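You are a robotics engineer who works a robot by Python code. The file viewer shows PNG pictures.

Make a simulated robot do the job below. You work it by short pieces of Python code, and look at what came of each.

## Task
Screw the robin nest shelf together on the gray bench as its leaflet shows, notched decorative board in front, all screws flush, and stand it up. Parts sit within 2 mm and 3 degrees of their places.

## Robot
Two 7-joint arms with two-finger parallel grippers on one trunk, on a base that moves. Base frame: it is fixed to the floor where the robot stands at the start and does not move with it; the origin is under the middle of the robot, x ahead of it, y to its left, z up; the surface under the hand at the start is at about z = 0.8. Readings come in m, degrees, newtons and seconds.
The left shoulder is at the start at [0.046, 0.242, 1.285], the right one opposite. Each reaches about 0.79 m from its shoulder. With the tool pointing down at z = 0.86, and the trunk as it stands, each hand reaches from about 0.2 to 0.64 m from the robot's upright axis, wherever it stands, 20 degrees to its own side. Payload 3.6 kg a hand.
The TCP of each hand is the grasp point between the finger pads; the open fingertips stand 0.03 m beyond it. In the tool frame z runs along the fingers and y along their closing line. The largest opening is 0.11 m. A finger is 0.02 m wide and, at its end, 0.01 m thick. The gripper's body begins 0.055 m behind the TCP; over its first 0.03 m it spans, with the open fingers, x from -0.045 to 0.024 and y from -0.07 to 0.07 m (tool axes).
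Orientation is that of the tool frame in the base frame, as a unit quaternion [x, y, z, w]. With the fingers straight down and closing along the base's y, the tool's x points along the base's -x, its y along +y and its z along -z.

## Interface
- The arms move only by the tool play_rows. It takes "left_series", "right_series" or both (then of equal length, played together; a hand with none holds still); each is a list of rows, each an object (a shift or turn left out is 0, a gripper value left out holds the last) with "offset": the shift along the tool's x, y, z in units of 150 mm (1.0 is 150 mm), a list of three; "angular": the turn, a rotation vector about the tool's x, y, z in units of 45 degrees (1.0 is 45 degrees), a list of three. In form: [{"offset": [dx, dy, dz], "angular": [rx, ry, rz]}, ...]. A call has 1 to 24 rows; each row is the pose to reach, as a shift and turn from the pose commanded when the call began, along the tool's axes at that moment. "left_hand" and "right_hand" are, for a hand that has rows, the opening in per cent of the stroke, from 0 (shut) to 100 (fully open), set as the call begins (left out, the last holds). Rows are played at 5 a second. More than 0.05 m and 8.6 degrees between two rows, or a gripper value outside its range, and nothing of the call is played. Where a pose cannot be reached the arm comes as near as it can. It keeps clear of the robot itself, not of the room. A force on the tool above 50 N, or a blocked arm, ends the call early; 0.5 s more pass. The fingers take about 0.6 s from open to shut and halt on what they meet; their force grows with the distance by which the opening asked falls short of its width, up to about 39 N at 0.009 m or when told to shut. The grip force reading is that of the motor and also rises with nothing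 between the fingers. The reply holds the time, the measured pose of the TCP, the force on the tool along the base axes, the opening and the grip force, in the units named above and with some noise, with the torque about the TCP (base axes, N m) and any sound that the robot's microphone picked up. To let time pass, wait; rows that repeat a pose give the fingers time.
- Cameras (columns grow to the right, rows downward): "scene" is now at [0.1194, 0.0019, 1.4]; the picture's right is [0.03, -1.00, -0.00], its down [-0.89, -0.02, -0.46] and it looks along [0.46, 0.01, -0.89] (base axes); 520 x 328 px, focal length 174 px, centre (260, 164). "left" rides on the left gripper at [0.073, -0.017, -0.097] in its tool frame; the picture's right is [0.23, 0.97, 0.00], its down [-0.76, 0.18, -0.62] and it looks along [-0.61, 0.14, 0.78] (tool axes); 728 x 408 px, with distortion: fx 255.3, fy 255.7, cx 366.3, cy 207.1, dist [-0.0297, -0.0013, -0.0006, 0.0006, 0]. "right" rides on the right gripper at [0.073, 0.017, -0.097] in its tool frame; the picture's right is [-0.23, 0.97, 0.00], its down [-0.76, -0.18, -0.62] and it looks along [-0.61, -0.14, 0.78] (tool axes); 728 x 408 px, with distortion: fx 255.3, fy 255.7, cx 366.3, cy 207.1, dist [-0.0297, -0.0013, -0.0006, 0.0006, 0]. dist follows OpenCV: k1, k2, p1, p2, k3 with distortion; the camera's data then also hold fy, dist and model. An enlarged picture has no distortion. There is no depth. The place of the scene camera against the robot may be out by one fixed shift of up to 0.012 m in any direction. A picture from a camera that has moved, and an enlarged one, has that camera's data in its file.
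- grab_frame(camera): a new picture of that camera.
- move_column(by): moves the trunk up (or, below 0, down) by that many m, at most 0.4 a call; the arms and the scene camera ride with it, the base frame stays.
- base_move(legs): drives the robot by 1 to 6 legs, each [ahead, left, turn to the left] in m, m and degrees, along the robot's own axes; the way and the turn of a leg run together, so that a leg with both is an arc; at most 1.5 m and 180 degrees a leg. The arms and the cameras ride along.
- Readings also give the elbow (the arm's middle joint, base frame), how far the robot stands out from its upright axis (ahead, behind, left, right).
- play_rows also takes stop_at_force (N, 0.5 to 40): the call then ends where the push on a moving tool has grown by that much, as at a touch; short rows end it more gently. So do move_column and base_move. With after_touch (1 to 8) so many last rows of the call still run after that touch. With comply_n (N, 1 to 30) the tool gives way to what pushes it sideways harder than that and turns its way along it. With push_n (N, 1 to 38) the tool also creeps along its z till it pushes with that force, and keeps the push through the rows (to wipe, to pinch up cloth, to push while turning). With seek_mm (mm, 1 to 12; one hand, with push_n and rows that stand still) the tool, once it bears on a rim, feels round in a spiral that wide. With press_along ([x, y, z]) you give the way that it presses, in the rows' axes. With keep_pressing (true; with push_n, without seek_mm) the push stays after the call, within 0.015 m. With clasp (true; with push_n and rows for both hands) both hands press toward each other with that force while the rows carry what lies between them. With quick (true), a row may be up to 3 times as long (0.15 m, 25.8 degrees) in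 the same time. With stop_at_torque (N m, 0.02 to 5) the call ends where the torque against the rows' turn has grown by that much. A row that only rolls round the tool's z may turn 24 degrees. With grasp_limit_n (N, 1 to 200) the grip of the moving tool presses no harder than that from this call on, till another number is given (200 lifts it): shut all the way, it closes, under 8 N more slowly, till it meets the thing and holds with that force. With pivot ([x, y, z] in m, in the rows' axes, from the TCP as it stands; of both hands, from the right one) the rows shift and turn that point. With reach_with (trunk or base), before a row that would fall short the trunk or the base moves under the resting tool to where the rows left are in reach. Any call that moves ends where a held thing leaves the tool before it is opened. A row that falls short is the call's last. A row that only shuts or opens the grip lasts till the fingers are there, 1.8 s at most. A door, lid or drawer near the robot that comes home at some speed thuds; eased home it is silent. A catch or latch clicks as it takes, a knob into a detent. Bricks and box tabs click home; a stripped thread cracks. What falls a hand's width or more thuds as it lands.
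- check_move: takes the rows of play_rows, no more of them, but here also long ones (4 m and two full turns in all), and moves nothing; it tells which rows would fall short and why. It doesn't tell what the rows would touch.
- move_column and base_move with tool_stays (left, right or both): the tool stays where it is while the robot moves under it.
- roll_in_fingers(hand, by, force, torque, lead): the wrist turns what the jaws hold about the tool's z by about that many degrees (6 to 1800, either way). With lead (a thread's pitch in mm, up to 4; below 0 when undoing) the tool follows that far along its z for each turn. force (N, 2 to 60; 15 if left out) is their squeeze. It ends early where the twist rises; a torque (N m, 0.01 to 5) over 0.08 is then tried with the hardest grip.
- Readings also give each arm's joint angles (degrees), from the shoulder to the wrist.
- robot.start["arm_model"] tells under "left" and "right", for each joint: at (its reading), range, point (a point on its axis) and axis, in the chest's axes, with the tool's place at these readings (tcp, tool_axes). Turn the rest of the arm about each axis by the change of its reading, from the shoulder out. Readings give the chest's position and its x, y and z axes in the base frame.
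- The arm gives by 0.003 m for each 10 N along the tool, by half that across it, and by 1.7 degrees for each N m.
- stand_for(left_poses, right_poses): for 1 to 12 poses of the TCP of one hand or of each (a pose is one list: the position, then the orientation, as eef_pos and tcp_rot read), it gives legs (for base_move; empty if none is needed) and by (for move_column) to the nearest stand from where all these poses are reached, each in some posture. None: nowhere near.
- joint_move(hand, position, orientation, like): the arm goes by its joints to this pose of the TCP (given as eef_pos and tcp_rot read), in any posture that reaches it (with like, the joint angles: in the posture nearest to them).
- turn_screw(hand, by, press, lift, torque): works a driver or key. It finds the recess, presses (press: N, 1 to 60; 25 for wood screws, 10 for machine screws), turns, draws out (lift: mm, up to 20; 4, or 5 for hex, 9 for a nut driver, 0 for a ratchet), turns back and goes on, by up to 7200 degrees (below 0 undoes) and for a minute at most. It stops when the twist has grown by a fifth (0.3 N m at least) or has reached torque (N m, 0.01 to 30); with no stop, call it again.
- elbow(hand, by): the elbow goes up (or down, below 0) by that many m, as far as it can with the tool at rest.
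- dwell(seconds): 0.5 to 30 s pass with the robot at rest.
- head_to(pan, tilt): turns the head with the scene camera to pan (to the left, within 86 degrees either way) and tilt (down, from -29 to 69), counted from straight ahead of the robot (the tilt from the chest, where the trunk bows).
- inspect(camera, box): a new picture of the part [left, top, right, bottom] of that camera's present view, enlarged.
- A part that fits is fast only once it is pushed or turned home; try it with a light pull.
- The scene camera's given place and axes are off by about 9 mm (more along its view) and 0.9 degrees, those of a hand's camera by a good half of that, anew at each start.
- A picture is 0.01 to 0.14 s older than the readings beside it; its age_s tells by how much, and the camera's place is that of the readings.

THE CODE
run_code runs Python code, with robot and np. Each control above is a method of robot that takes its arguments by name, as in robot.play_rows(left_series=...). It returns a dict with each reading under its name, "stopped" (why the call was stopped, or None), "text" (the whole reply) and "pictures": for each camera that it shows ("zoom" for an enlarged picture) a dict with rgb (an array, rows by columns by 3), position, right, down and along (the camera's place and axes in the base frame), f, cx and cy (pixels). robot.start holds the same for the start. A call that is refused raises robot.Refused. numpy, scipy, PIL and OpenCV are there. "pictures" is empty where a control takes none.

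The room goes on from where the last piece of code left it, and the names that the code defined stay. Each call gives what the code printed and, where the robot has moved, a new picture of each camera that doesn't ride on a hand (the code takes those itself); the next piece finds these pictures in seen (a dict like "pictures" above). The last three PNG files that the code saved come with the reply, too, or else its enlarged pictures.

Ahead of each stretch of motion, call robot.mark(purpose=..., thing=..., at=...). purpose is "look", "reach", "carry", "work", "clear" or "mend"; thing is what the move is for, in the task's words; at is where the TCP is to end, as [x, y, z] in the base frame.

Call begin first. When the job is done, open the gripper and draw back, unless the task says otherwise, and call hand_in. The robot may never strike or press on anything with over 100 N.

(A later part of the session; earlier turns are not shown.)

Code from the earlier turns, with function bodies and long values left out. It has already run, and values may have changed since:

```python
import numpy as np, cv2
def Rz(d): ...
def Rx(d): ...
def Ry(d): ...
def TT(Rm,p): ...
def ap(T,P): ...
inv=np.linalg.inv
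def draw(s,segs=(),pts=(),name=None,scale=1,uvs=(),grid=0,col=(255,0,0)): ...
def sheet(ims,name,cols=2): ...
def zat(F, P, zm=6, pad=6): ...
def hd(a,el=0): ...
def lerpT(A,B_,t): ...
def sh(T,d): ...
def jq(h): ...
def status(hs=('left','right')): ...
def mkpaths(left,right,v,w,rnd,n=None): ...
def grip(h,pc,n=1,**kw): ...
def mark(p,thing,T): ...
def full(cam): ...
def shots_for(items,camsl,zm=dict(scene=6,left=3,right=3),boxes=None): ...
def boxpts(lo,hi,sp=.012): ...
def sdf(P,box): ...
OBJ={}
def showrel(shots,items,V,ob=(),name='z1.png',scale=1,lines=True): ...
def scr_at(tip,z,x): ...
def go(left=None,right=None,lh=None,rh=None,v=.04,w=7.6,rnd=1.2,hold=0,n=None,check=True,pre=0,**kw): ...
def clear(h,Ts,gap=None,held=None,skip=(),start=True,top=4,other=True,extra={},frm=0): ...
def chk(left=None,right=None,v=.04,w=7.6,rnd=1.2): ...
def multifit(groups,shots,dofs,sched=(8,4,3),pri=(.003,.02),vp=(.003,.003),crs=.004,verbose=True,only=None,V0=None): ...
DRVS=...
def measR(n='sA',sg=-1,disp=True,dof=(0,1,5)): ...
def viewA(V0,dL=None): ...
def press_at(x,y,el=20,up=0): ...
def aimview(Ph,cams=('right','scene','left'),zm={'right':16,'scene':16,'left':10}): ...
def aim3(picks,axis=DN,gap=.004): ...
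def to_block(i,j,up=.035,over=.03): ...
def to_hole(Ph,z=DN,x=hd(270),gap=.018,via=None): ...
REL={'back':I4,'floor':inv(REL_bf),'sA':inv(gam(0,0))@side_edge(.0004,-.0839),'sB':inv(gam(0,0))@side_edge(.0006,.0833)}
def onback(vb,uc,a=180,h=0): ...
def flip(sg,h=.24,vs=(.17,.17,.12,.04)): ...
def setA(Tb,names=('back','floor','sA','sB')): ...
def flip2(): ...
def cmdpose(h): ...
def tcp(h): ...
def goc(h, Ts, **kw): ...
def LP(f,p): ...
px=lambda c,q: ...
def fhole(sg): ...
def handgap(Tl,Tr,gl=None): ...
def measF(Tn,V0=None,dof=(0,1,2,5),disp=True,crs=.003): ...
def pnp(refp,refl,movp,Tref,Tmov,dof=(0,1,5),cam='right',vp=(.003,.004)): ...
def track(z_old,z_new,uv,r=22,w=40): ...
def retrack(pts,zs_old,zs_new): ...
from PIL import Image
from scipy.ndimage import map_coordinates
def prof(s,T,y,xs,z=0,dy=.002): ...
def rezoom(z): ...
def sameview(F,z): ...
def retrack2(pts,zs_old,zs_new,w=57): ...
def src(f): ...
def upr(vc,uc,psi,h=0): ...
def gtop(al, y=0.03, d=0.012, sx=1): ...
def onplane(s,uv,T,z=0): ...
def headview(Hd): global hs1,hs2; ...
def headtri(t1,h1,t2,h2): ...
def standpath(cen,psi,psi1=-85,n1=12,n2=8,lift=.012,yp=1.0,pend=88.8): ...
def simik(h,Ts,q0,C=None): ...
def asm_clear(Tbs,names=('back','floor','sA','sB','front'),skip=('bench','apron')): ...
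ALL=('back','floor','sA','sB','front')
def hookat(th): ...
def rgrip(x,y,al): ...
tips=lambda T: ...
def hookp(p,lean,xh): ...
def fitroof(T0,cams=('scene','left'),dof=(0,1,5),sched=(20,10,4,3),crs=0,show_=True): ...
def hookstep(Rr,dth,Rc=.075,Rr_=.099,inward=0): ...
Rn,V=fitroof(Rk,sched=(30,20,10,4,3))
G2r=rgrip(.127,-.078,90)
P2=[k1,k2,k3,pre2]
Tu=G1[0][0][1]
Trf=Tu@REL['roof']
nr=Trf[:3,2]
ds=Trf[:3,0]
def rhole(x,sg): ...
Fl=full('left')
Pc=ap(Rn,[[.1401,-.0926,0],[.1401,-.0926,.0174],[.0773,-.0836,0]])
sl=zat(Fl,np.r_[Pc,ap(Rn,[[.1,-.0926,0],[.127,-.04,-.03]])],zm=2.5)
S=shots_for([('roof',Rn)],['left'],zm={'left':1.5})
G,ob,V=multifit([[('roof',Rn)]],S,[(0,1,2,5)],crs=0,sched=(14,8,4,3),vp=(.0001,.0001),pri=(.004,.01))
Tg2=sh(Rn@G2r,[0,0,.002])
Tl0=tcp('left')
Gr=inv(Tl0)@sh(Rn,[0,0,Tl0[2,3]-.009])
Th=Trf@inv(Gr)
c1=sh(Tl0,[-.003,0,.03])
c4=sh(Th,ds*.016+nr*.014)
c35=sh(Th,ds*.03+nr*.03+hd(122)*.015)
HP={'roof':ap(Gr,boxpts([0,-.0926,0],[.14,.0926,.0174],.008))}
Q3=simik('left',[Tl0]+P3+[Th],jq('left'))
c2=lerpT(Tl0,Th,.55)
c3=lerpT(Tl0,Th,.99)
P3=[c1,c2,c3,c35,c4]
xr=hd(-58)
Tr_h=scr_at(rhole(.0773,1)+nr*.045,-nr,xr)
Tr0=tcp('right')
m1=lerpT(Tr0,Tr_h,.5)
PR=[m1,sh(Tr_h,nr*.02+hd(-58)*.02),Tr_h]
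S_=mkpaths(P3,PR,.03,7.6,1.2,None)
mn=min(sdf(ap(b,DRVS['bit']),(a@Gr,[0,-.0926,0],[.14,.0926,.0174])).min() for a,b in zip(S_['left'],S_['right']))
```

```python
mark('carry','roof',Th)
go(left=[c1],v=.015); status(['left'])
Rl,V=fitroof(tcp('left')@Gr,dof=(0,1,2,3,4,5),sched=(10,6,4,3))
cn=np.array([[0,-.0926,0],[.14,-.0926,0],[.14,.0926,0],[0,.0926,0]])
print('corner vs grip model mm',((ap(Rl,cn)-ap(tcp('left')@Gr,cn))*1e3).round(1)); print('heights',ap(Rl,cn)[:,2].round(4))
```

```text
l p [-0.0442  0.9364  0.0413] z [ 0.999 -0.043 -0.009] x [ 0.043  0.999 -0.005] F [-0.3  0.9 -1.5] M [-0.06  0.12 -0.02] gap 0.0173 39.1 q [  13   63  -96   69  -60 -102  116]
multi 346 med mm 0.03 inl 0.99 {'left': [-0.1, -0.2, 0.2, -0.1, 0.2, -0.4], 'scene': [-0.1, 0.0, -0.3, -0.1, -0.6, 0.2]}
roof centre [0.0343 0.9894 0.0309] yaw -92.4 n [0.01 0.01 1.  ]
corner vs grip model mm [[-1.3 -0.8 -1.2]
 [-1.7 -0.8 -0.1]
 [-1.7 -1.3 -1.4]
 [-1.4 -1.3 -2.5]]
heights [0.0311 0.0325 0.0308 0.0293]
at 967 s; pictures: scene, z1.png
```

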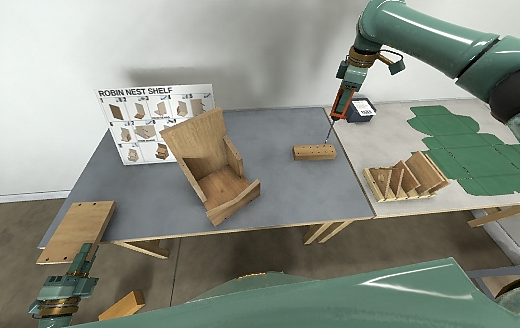

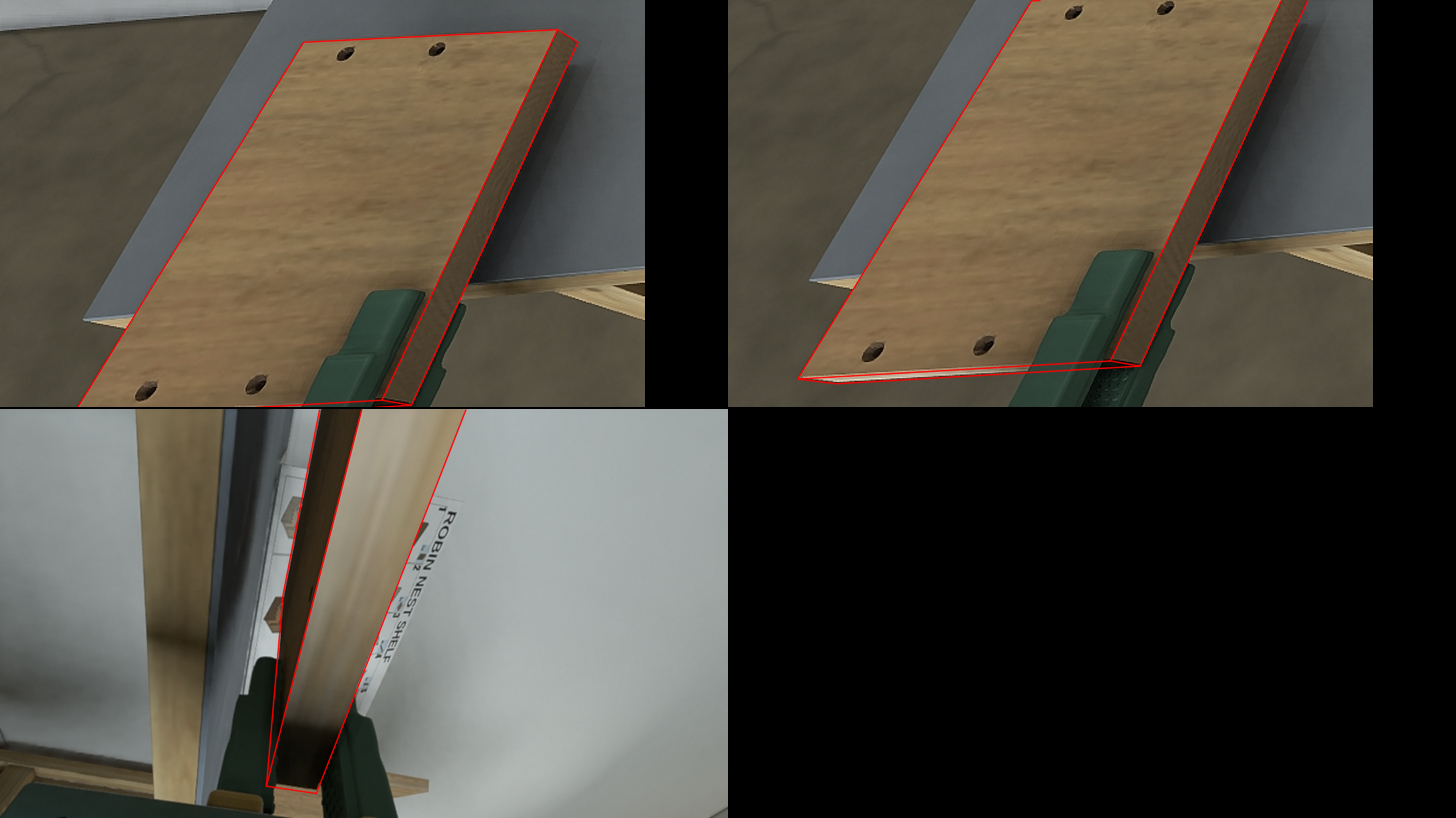

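```python
Gr=inv(tcp('left'))@Rl; Th=Trf@inv(Gr)
c2=lerpT(Tl0,Th,.55); c2[:3,3]=[-.06,.85,.15]
c3=lerpT(Tl0,Th,.99); c3[:3,3]=Th[:3,3]+ds*.07+nr*.055+hd(122)*.10
c35=sh(Th,ds*.03+nr*.03+hd(122)*.015); c4=sh(Th,ds*.008+nr*.009)
HP={'roof':ap(Gr,boxpts([0,-.0926,0],[.14,.0926,.0174],.008))}
P3=[c2,c3,c35,c4]; OBJ['roof']=c4@Gr
d=clear('left',P3,gap=.0174,held=HP,skip=('roof',),frm=.05,top=5); assert d>.007
Tr_h=scr_at(rhole(.0773,1)+nr*.035,-nr,xr); PR=[m1,sh(Tr_h,nr*.025+hd(-58)*.02),Tr_h]
S_=mkpaths(P3,PR,.028,7.6,1.2,None)
mn=min(sdf(ap(b,DRVS['bit']),(a@Gr,[0,-.0926,0],[.14,.0926,.0174])).min() for a,b in zip(S_['left'],S_['right'])); print('bit-roof',mn); assert mn>.012
go(left=P3,right=PR,v=.028); status()
Fl=full('left'); Fr=full('right'); Fs=full('scene')
sheet([Fl.rgb,Fr.rgb,draw(zat(Fs,ap(Trf,np.r_[cn,cn+[0,0,.03]]),zm=5),scale=1.24)],'z1.png')
```

```text
clear l ['roof-sB2 9@1.00', 'roof-sB1 9@1.00', 'roof-sB 9@1.00', 'roof-sA2 9@0.98', 'roof-sA1 9@0.98']
bit-roof 0.023546832640426292
l p [0.079  0.578  0.1459] z [ 0.53  -0.848 -0.003] x [0.785 0.489 0.381] F [-0.3 -0.2 -1.8] M [0.04 0.13 0.  ] gap 0.0173 39.0 q [  50   52 -105   99 -112  -46   72]
r p [0.1335 0.4276 0.3869] z [ 0.318  0.195 -0.928] x [ 0.525 -0.851  0.001] F [ 0.2 -0.7 -3.9] M [-0.01 -0.01  0.03] gap 0.0421 39.3 q [  92   25  -76  115  112 -112    5]
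at 971 s; pictures: scene, z1.png
```

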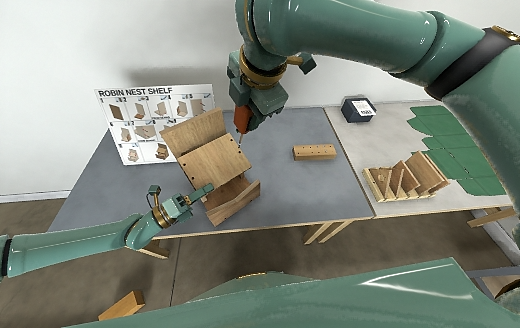

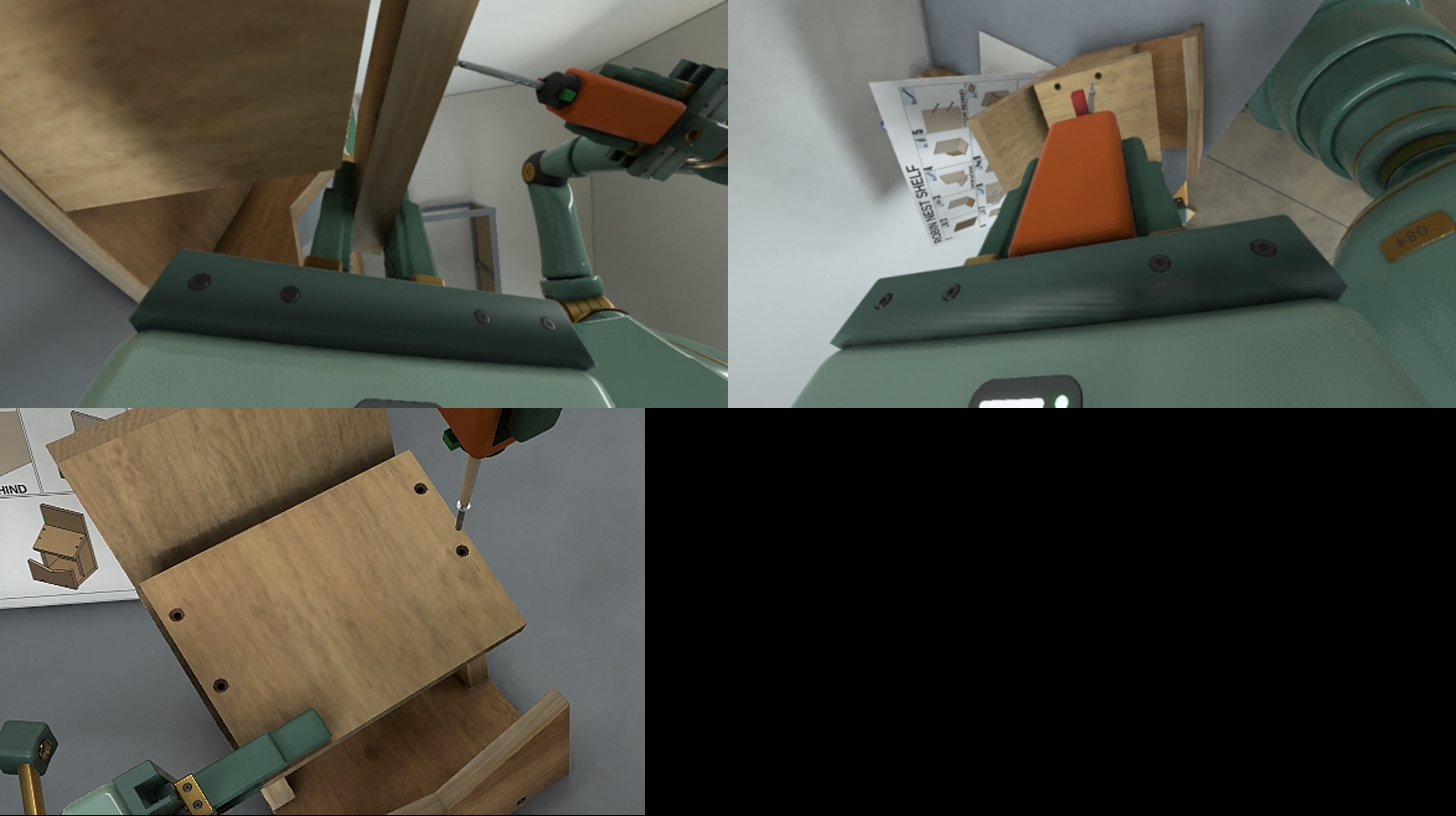

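```python
RP=np.array([[0,-.0926,0],[.102,-.0926,0],[.102,.0926,0],[0,.0926,0]])
def rooffit(Tr0,V0=None,sched=(8,5,3),cams=('scene','left','right'),shw=True,adof=(0,1,5)):
    global Tu,Trf
    A=[(n,Tu@REL[n]) for n in ALL]; S=shots_for(A+[('roof',Tr0)],list(cams),zm={'scene':6,'left':2,'right':4})
    G,ob,V=multifit([A,[('roof',Tr0)]],S,[adof,(0,1,2,3,4,5)],crs=0,sched=sched,V0=V0)
    Tb_=G[0][0][1]; Tr_=G[1][0][1]; E=inv(Tb_@REL['roof'])@Tr_
    print('shelf',Tb_[:3,3].round(4),'roof corner errors (down-slope, right, up) mm: RL FL FR RR',((ap(E,RP)-RP)*1e3).round(1).tolist())
    if shw:
        for k,c in enumerate(cams): showrel([s for s in S if s.cam==c][:4],G[0]+G[1],V,name=f'z{k+1}.png')
    return Tb_,Tr_,V,S
Tb_,Tr_,Vq,S=rooffit(tcp('left')@Gr,sched=(14,8,5,3))
```

```text
multi 2227 med mm 0.08 inl 0.83 {'left': [-3.1, -0.7, 0.6, 3.0, 1.3, -1.3], 'right': [1.5, -1.1, 0.6, -2.8, -0.6, -1.6], 'scene': [-1.6, 2.6, -0.2, 3.3, 5.3, 0.5]}
shelf [0.2307 0.5848 0.    ] roof corner errors (down-slope, right, up) mm: RL FL FR RR [[7.6, 3.6, 8.8], [7.5, 3.8, 8.1], [7.1, 3.8, 8.2], [7.1, 3.6, 8.9]]
at 971 s; pictures: z1.png, z2.png, z3.png
```

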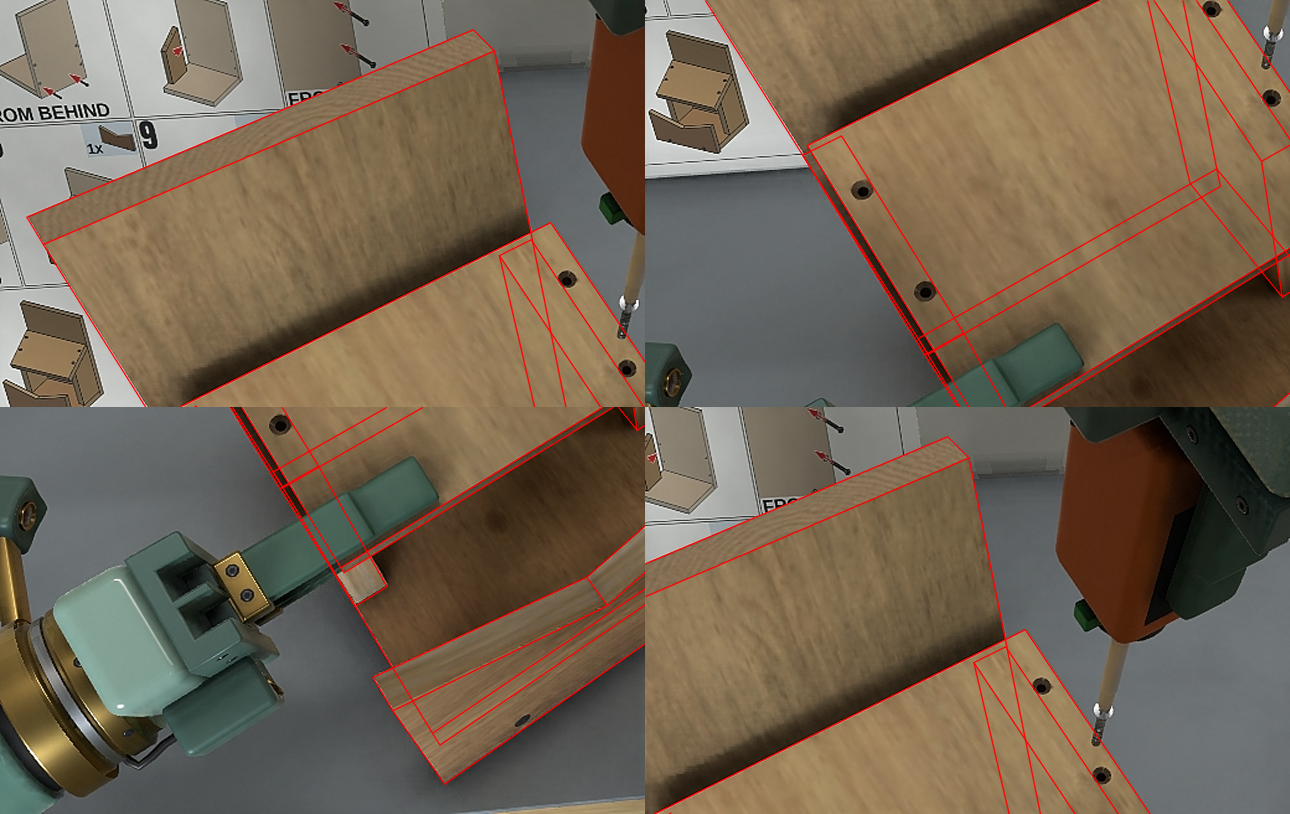

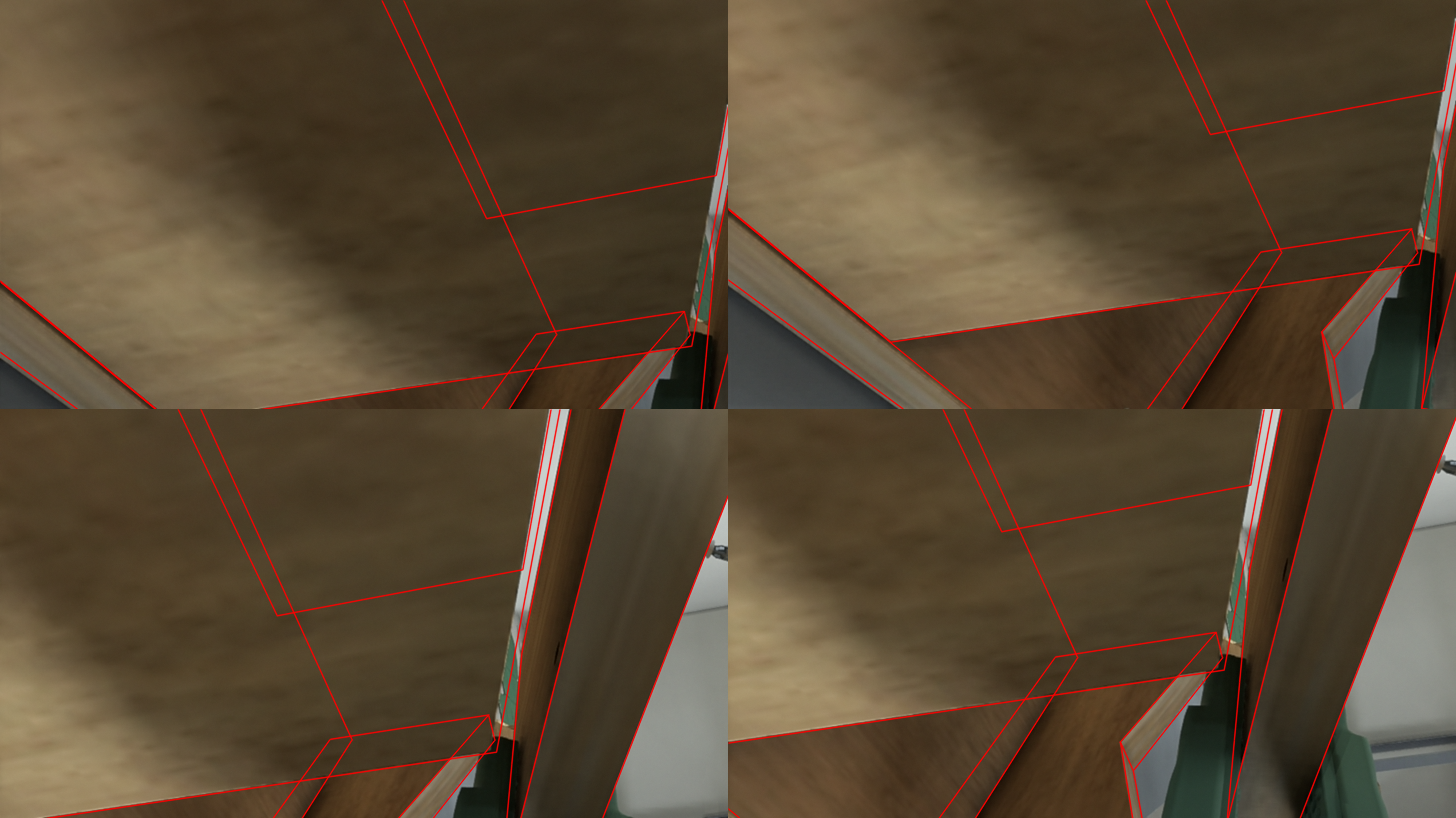

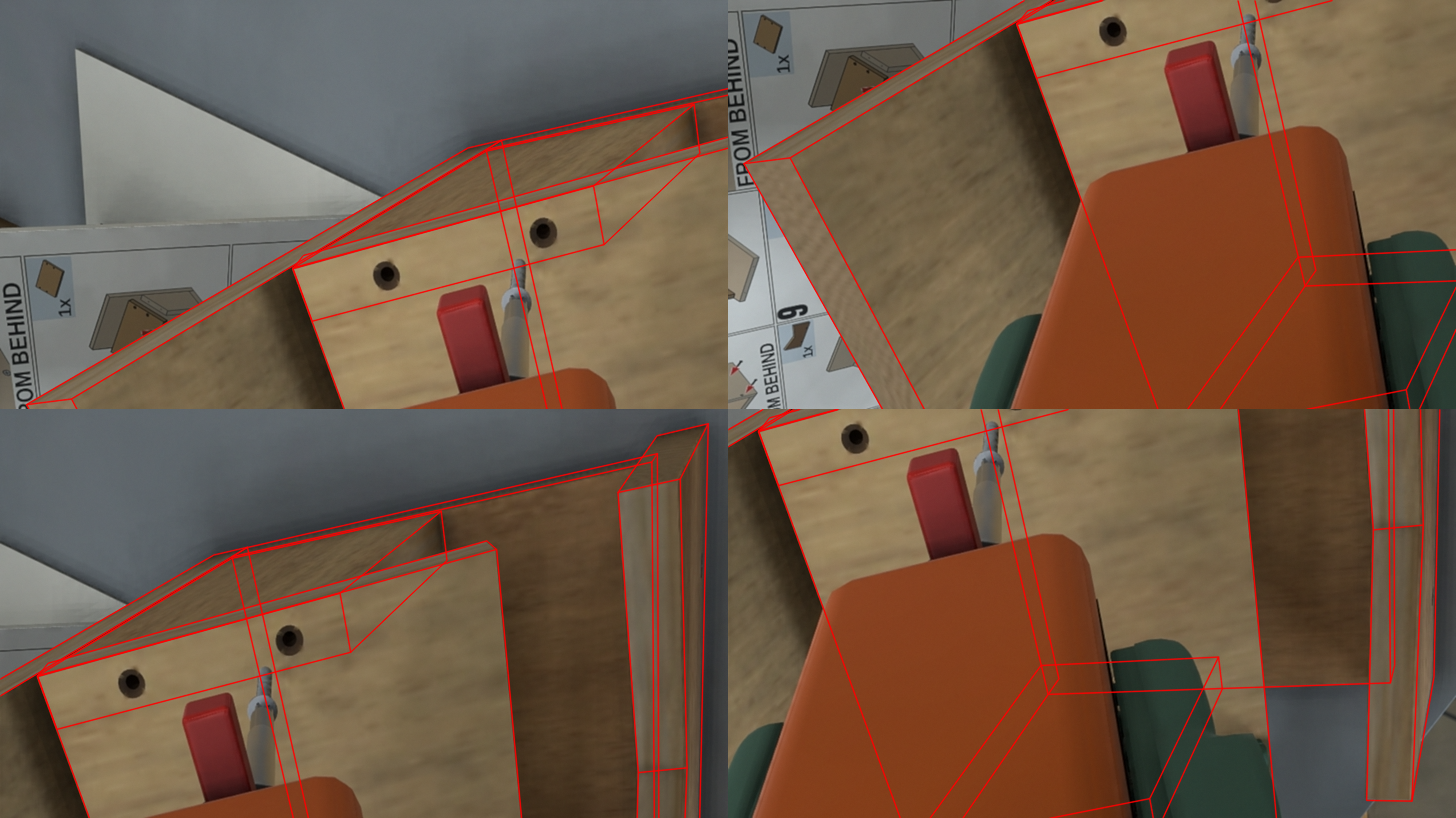

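```python
Tu=Tb_; setA(Tu,ALL); Trf=Tu@REL['roof']; ds=Trf[:3,0]; nr=Trf[:3,2]; rt=Trf[:3,1]
tgt=sh(Trf,ds*.0012+nr*.002-rt*.0002)
Tl1=tgt@inv(Tr_)@tcp('left')
mark('carry','roof',Tl1)
H0=tcp('left')
go(left=[Tl1],v=.004,n=5,check=False); status(['left'])
Tb_,Tr_,Vq,S=rooffit(tcp('left')@inv(H0)@Tr_,V0=Vq,sched=(6,4,3),shw=False)
def roofviews():
    Fl=full('left'); Fr=full('right'); Fs=full('scene')
    ims=[zat(Fr,[ap(Trf,[.005,.09,.01])],zm=14).rgb, zat(Fr,[ap(Trf,[.095,.09,.005])],zm=14).rgb,
         zat(Fl,ap(Trf,[[.06,-.0926,0],[.105,-.0926,0]]),zm=3).rgb, draw(zat(Fs,[ap(Trf,[.005,-.09,.01])],zm=14),scale=1.24)]
    sheet(ims,'z1.png')
roofviews()
```

```text
l p [0.0844 0.5862 0.1414] z [ 0.529 -0.848  0.001] x [0.787 0.491 0.373] F [ 0.8  0.5 -2.6] M [ 0.07  0.13 -0.01] gap 0.0173 39.0 q [  50   52 -105   97 -113  -48   76]
multi 2231 med mm 0.07 inl 0.83 {'left': [-0.7, -0.3, 0.4, 3.9, -4.2, -1.4], 'right': [0.0, -1.4, 0.7, -3.1, -1.2, 0.2], 'scene': [-1.2, 1.9, 0.0, 2.4, 5.0, 1.5]}
shelf [0.2313 0.5845 0.    ] roof corner errors (down-slope, right, up) mm: RL FL FR RR [[1.5, -0.7, 0.1], [1.5, -0.5, -0.0], [1.1, -0.5, 1.4], [1.1, -0.7, 1.6]]
at 973 s; pictures: scene, z1.png
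```

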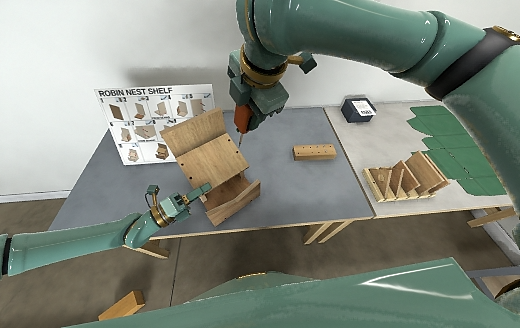

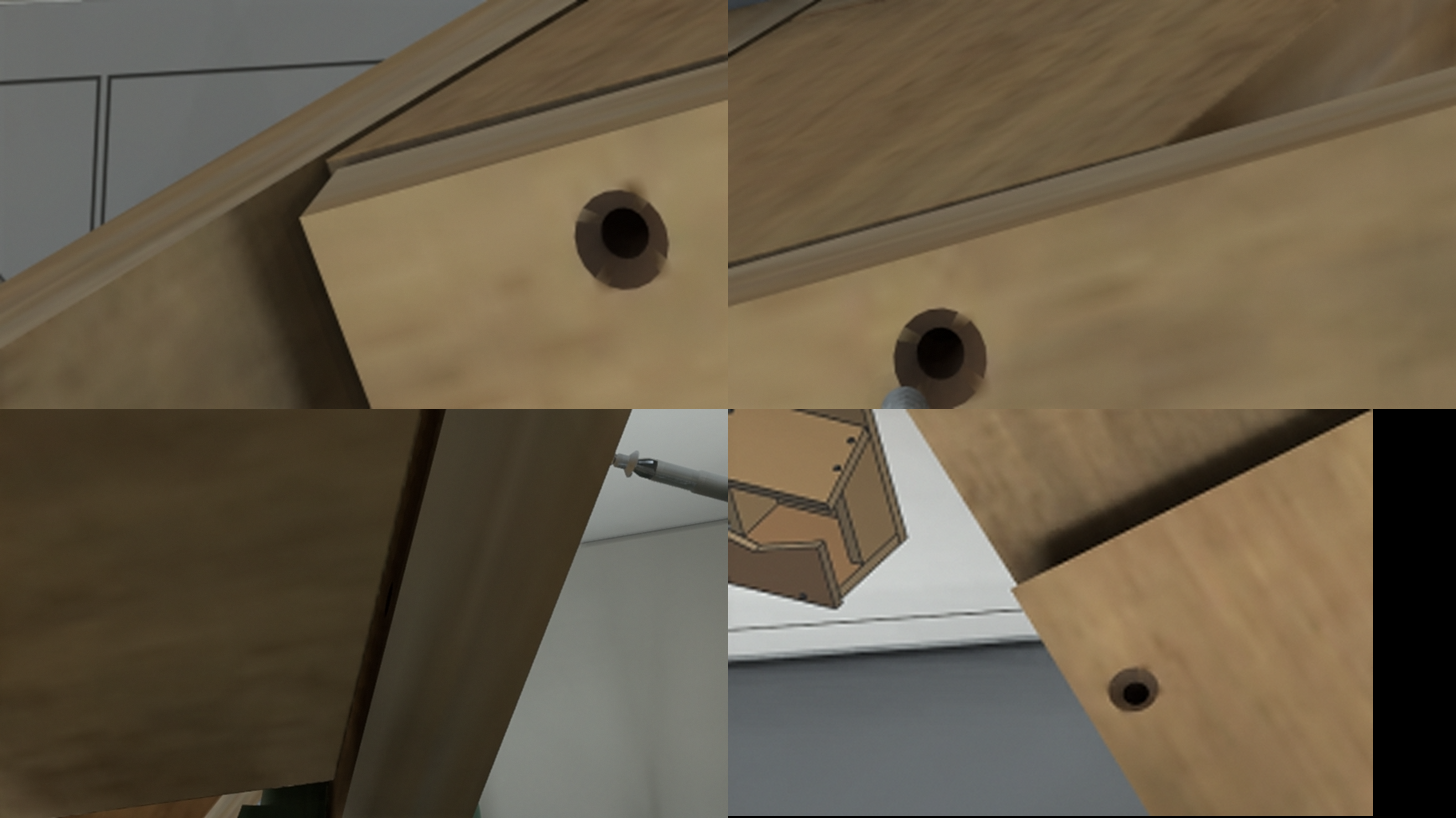

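```python
def roofmove(dx,dy,dz,yawd=0,roll=0,pitch=0,about_=(.05,0,0)):
    c=np.array(about_,float); M=TT(np.eye(3),c+np.array([dx,dy,dz])*1e-3)@TT(Rz(yawd)@Rx(roll)@Ry(pitch),[0,0,0])@TT(np.eye(3),-c)
    return Trf@M@inv(Trf)@tcp('left')
Tl1=roofmove(-1.0,.55,-1.4,yawd=-.14)
H0=tcp('left'); mark('carry','roof',Tl1)
go(left=[Tl1],v=.002,n=3,check=False); status(['left'])
print('moved',(Trf[:3,:3].T@(tcp('left')[:3,3]-H0[:3,3])*1e3).round(2))
roofviews()
```

```text
l p [0.086  0.5871 0.1407] z [ 0.528 -0.849  0.001] x [0.788 0.491 0.372] F [-0.2  0.2 -1.5] M [0.08 0.17 0.01] gap 0.0173 39.8 q [  50   52 -105   96 -113  -48   76]
moved [-1.41  0.04 -1.31]
at 973 s; pictures: scene, z1.png
```

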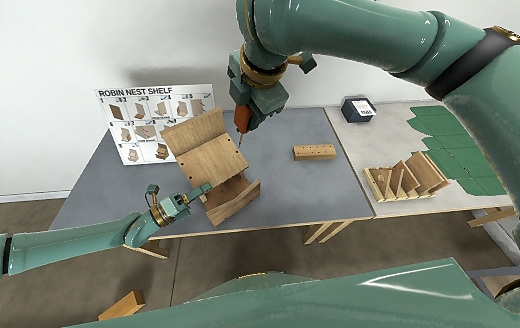

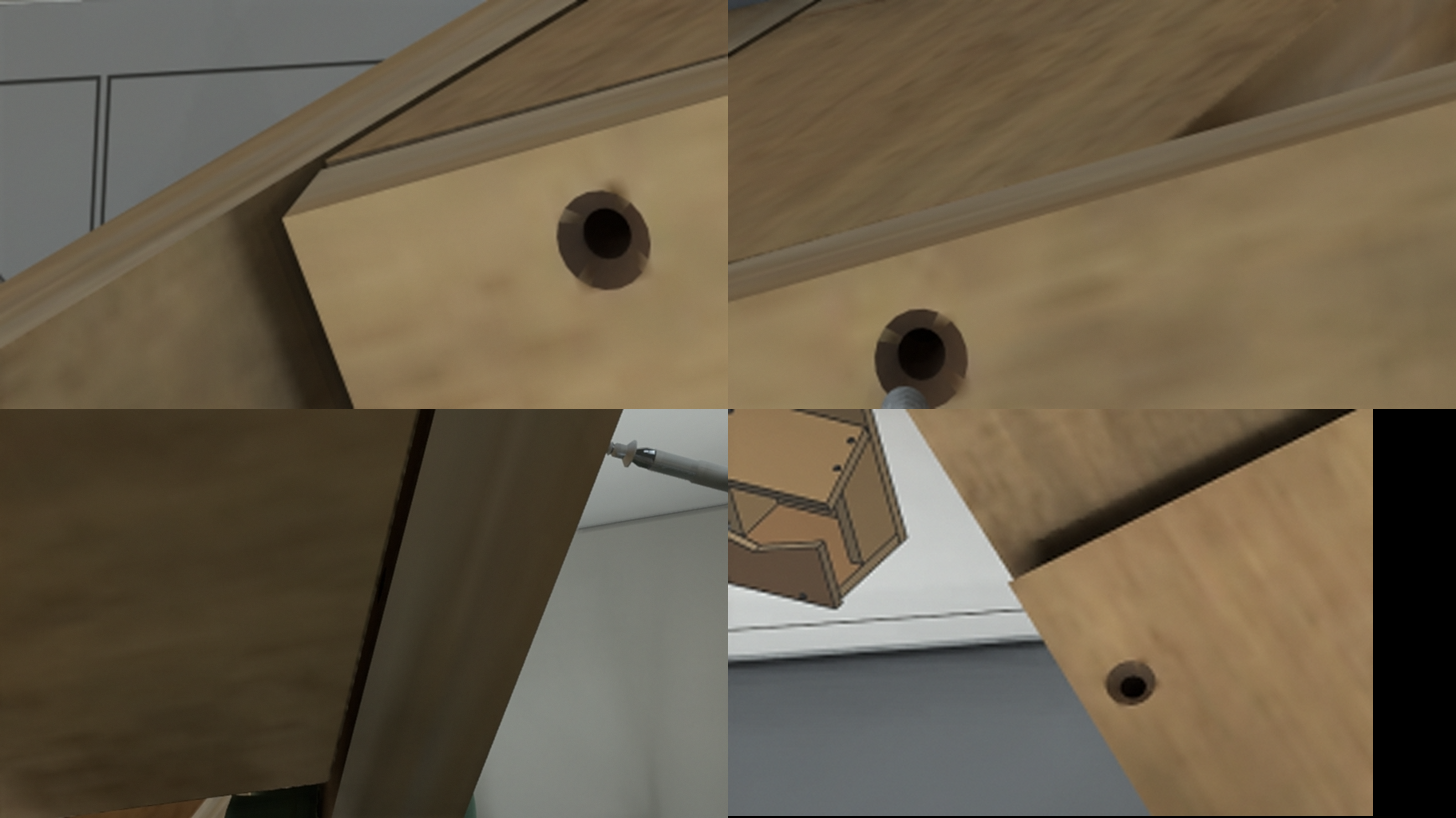

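```python
def leftgap(show_=True):
    Fl=full('left'); zs=np.linspace(-.007,.025,321); ims=[]
    for x in (.04,.06,.08,.097):
        s=zat(Fl,[ap(Trf,[x,-.0926,.008])],zm=3.5); g=s.rgb.astype(float).mean(2); o=0
        for d in np.linspace(-.002,.002,9):
            uv=s.proj(ap(Trf,np.c_[np.full_like(zs,x+d),np.full_like(zs,-.0926),zs])); o=o+map_coordinates(g,[uv[:,1],uv[:,0]],order=1,mode='nearest')
        o/=9; gr=np.gradient(o); k=200+np.argmax(np.abs(gr[200:])); 
        lo=k-174-45; i=lo+np.argmin(gr[lo:k-165]); j=k-190+np.argmax(gr[k-190:k-160])
        print('x %.0f side top %.2f roof bottom %.2f roof top %.2f gap %.2f (by top %.2f)'%(x*1e3,zs[i]*1e3,zs[j]*1e3,zs[k]*1e3,(zs[j]-zs[i])*1e3,(zs[k]-zs[i])*1e3-17.4)); ims.append(np.clip(s.rgb*2.2,0,255).astype(np.uint8))
    if show_: sheet(ims,'z2.png')
leftgap()
```

```text
x 40 side top -0.90 roof bottom 0.90 roof top 19.70 gap 1.80 (by top 3.20)
x 60 side top 0.50 roof bottom 1.90 roof top 19.70 gap 1.40 (by top 1.80)
x 80 side top 0.50 roof bottom 1.90 roof top 19.70 gap 1.40 (by top 1.80)
x 97 side top 0.20 roof bottom 1.90 roof top 19.60 gap 1.70 (by top 2.00)
at 973 s; pictures: z2.png
```

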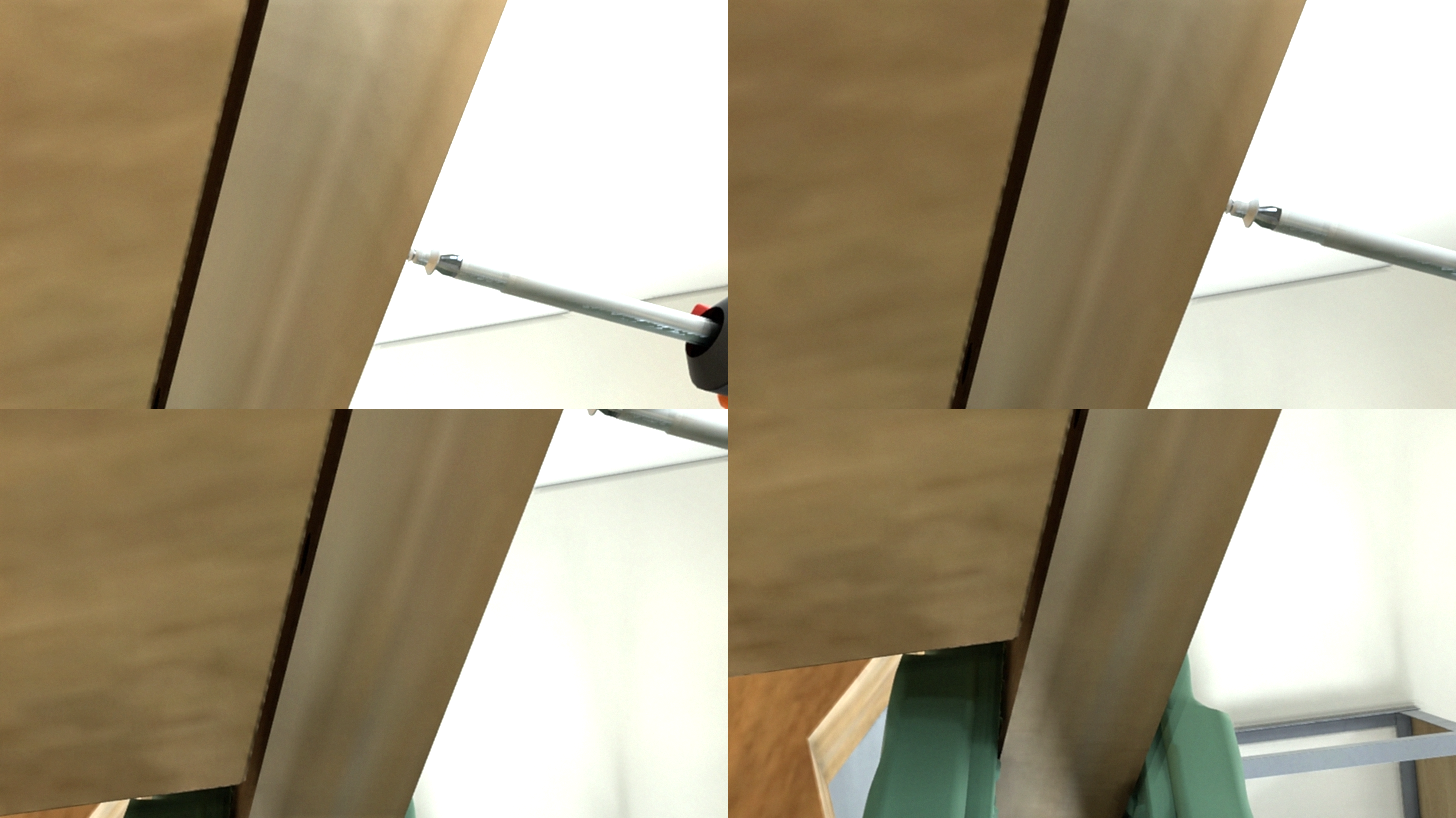

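```python
H0=tcp('left'); Tl1=roofmove(.6,.2,-3.2); mark('carry','roof',Tl1)
r=go(left=[Tl1],v=.002,n=7,check=False,stop_at_force=3); status(['left'])
print('moved',(Trf[:3,:3].T@(tcp('left')[:3,3]-H0[:3,3])*1e3).round(2))
leftgap(False); roofviews()
```

```text
[play_rows] t=974.6 STOP: stopped in row 3 (left hand): the force on the tool changed by as much as was asked; the commanded pose now lies on the row's line, as far along as the tool got stopped in row 3 (left hand): the force on the tool changed by as much as was asked; the commanded pose now lies on the row's line, as far along as the tool got
l p [0.0873 0.5882 0.139 ] z [ 0.528 -0.849  0.   ] x [0.787 0.49  0.375] F [-0.2  0.3 -1.2] M [ 0.08  0.15 -0.02] gap 0.0173 38.8 q [  51   52 -106   96 -113  -49   76]
moved [-0.97 -0.22 -2.24]
x 40 side top -1.70 roof bottom -0.20 roof top 17.80 gap 1.50 (by top 2.10)
x 60 side top -0.70 roof bottom -0.10 roof top 17.70 gap 0.60 (by top 1.00)
x 80 side top -0.70 roof bottom -0.20 roof top 17.60 gap 0.50 (by top 0.90)
x 97 side top -0.70 roof bottom -0.20 roof top 17.60 gap 0.50 (by top 0.90)
at 975 s; pictures: scene, z1.png
```

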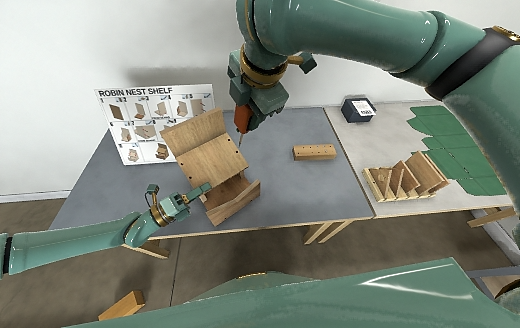

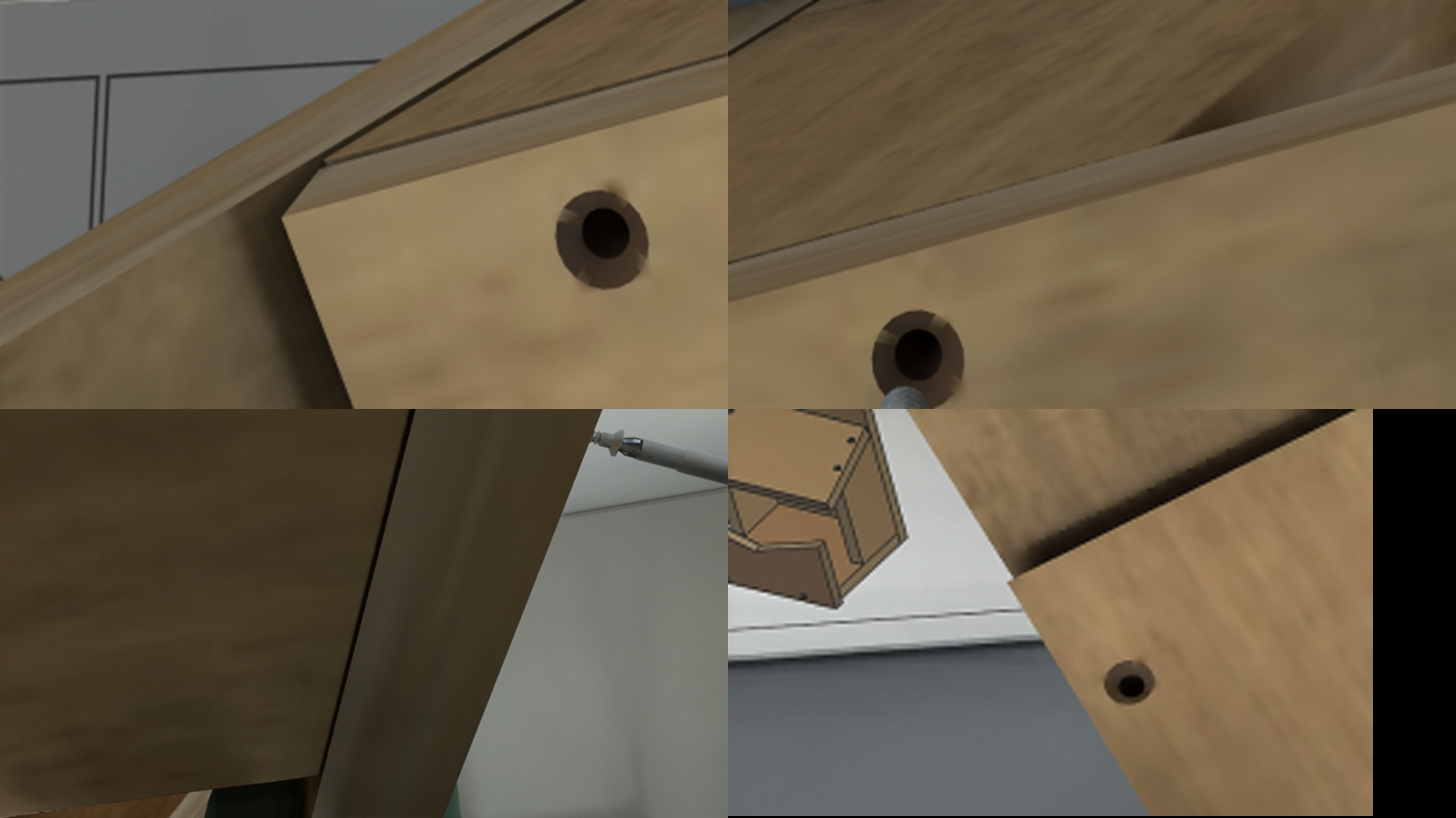

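```python
Ph=rhole(.0773,1)
aimview(Ph,('right','scene'),{'right':14,'scene':16})
H0=tcp('left'); Tl1=roofmove(.35,0,-1.1); mark('work','roof',Tl1)
r=go(left=[Tl1],v=.002,n=2,hold=2,check=False); status(['left'])
print('moved',(Trf[:3,:3].T@(tcp('left')[:3,3]-H0[:3,3])*1e3).round(2))
leftgap(False); roofviews(); Image.open('z1.png').save('z2.png')
aimview(Ph,('right','scene'),{'right':14,'scene':16})
```

```text
right pred tip [357. 247.] hole [370. 161.]
scene pred tip [1067.  166.] hole [1042.  245.]
l p [0.086  0.5866 0.1398] z [ 0.53  -0.848  0.003] x [0.785 0.492 0.378] F [ 0.1 -1.3  0.7] M [ 0.08  0.11 -0.05] gap 0.0173 38.7 q [  50   52 -105   96 -113  -49   76]
moved [1.5  0.63 1.48]
x 40 side top -0.60 roof bottom 0.90 roof top 19.40 gap 1.50 (by top 2.60)
x 60 side top 0.90 roof bottom 1.50 roof top 19.30 gap 0.60 (by top 1.00)
x 80 side top 0.90 roof bottom 1.40 roof top 19.10 gap 0.50 (by top 0.80)
x 97 side top 0.80 roof bottom 1.30 roof top 19.00 gap 0.50 (by top 0.80)
right pred tip [357. 247.] hole [369. 163.]
scene pred tip [1067.  167.] hole [1042.  246.]
at 976 s; pictures: scene, z2.png, z1.png
```

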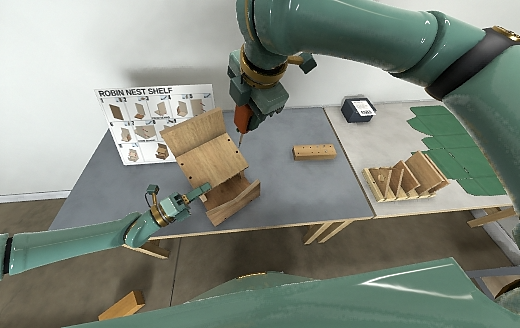

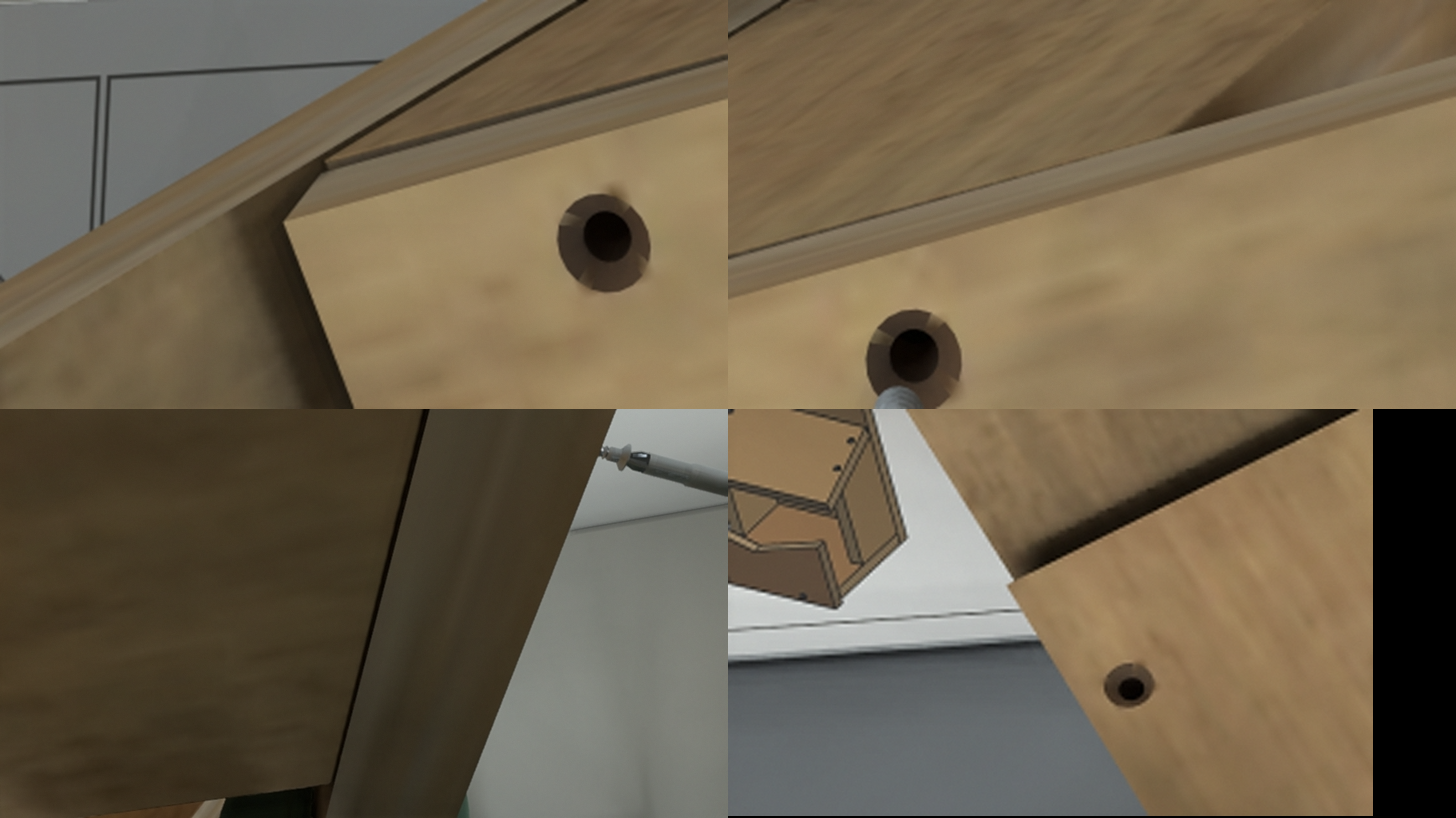

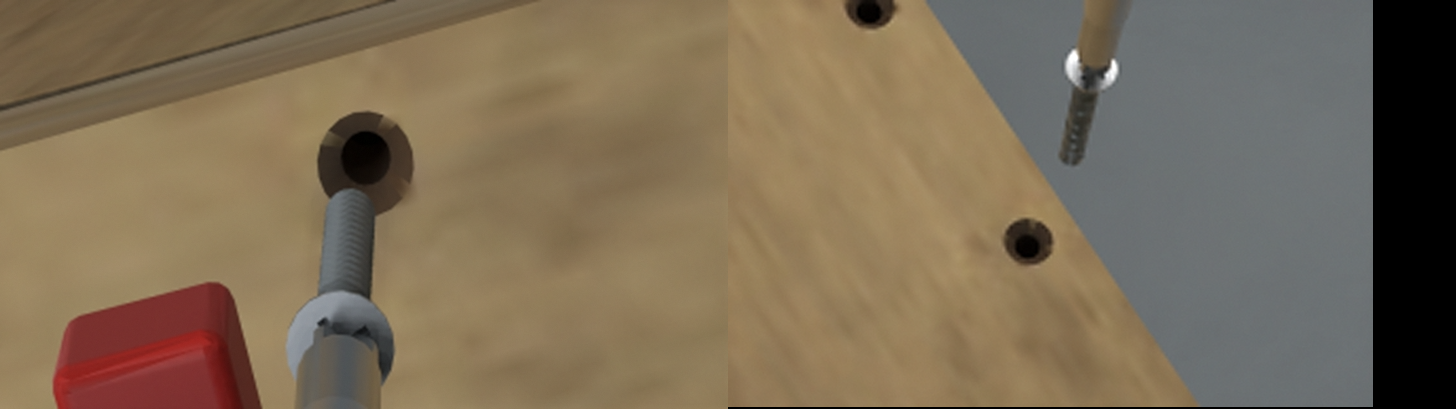

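```python
d=aim3({'right':((351,203),(365,164)),'scene':((1070,165),(1028,241))},axis=-nr,gap=.007); print(d, Trf[:3,:3].T@d)
Tl1=roofmove(0,1.0,0,yawd=-.15); Tr1=sh(tcp('right'),d+rt*.0005)
mark('carry','screw',Tr1)
go(left=[Tl1],right=[Tr1],v=.012,n=6,check=False); status()
leftgap(False); roofviews(); Image.open('z1.png').save('z2.png')
aimview(Ph,('right','scene'),{'right':16,'scene':16})
```

```text
tip-hole mm [-8.1 -9.4 28.3] [0.71, 0.71] [0.97, 0.97] hole [0.2096 0.4741 0.1642] tip in tool [ 0.0029 -0.0002  0.2098]
[ 0.0059  0.008  -0.0218] [-0.0005 -0.0037 -0.0236]
l p [0.0859 0.5867 0.1397] z [ 0.529 -0.849  0.003] x [0.785 0.49  0.378] F [-1.6  0.4  3.2] M [0.1  0.01 0.  ] gap 0.0173 39.6 q [  50   52 -106   96 -113  -49   76]
r p [0.1393 0.4345 0.3662] z [ 0.317  0.195 -0.928] x [ 0.525 -0.851  0.   ] F [-0.6 -0.2 -2.9] M [ 0.03  0.08 -0.01] gap 0.0421 38.8 q [  89   24  -77  113  107 -110    4]
x 40 side top -0.60 roof bottom 0.90 roof top 19.40 gap 1.50 (by top 2.60)
x 60 side top 0.80 roof bottom 1.50 roof top 19.20 gap 0.70 (by top 1.00)
x 80 side top 0.80 roof bottom 1.40 roof top 19.10 gap 0.60 (by top 0.90)
x 97 side top 0.70 roof bottom 1.20 roof top 18.90 gap 0.50 (by top 0.80)
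right pred tip [357. 240.] hole [366. 166.]
scene pred tip [1048.  195.] hole [1061.  215.]
at 978 s; pictures: scene, z2.png, z1.png
```

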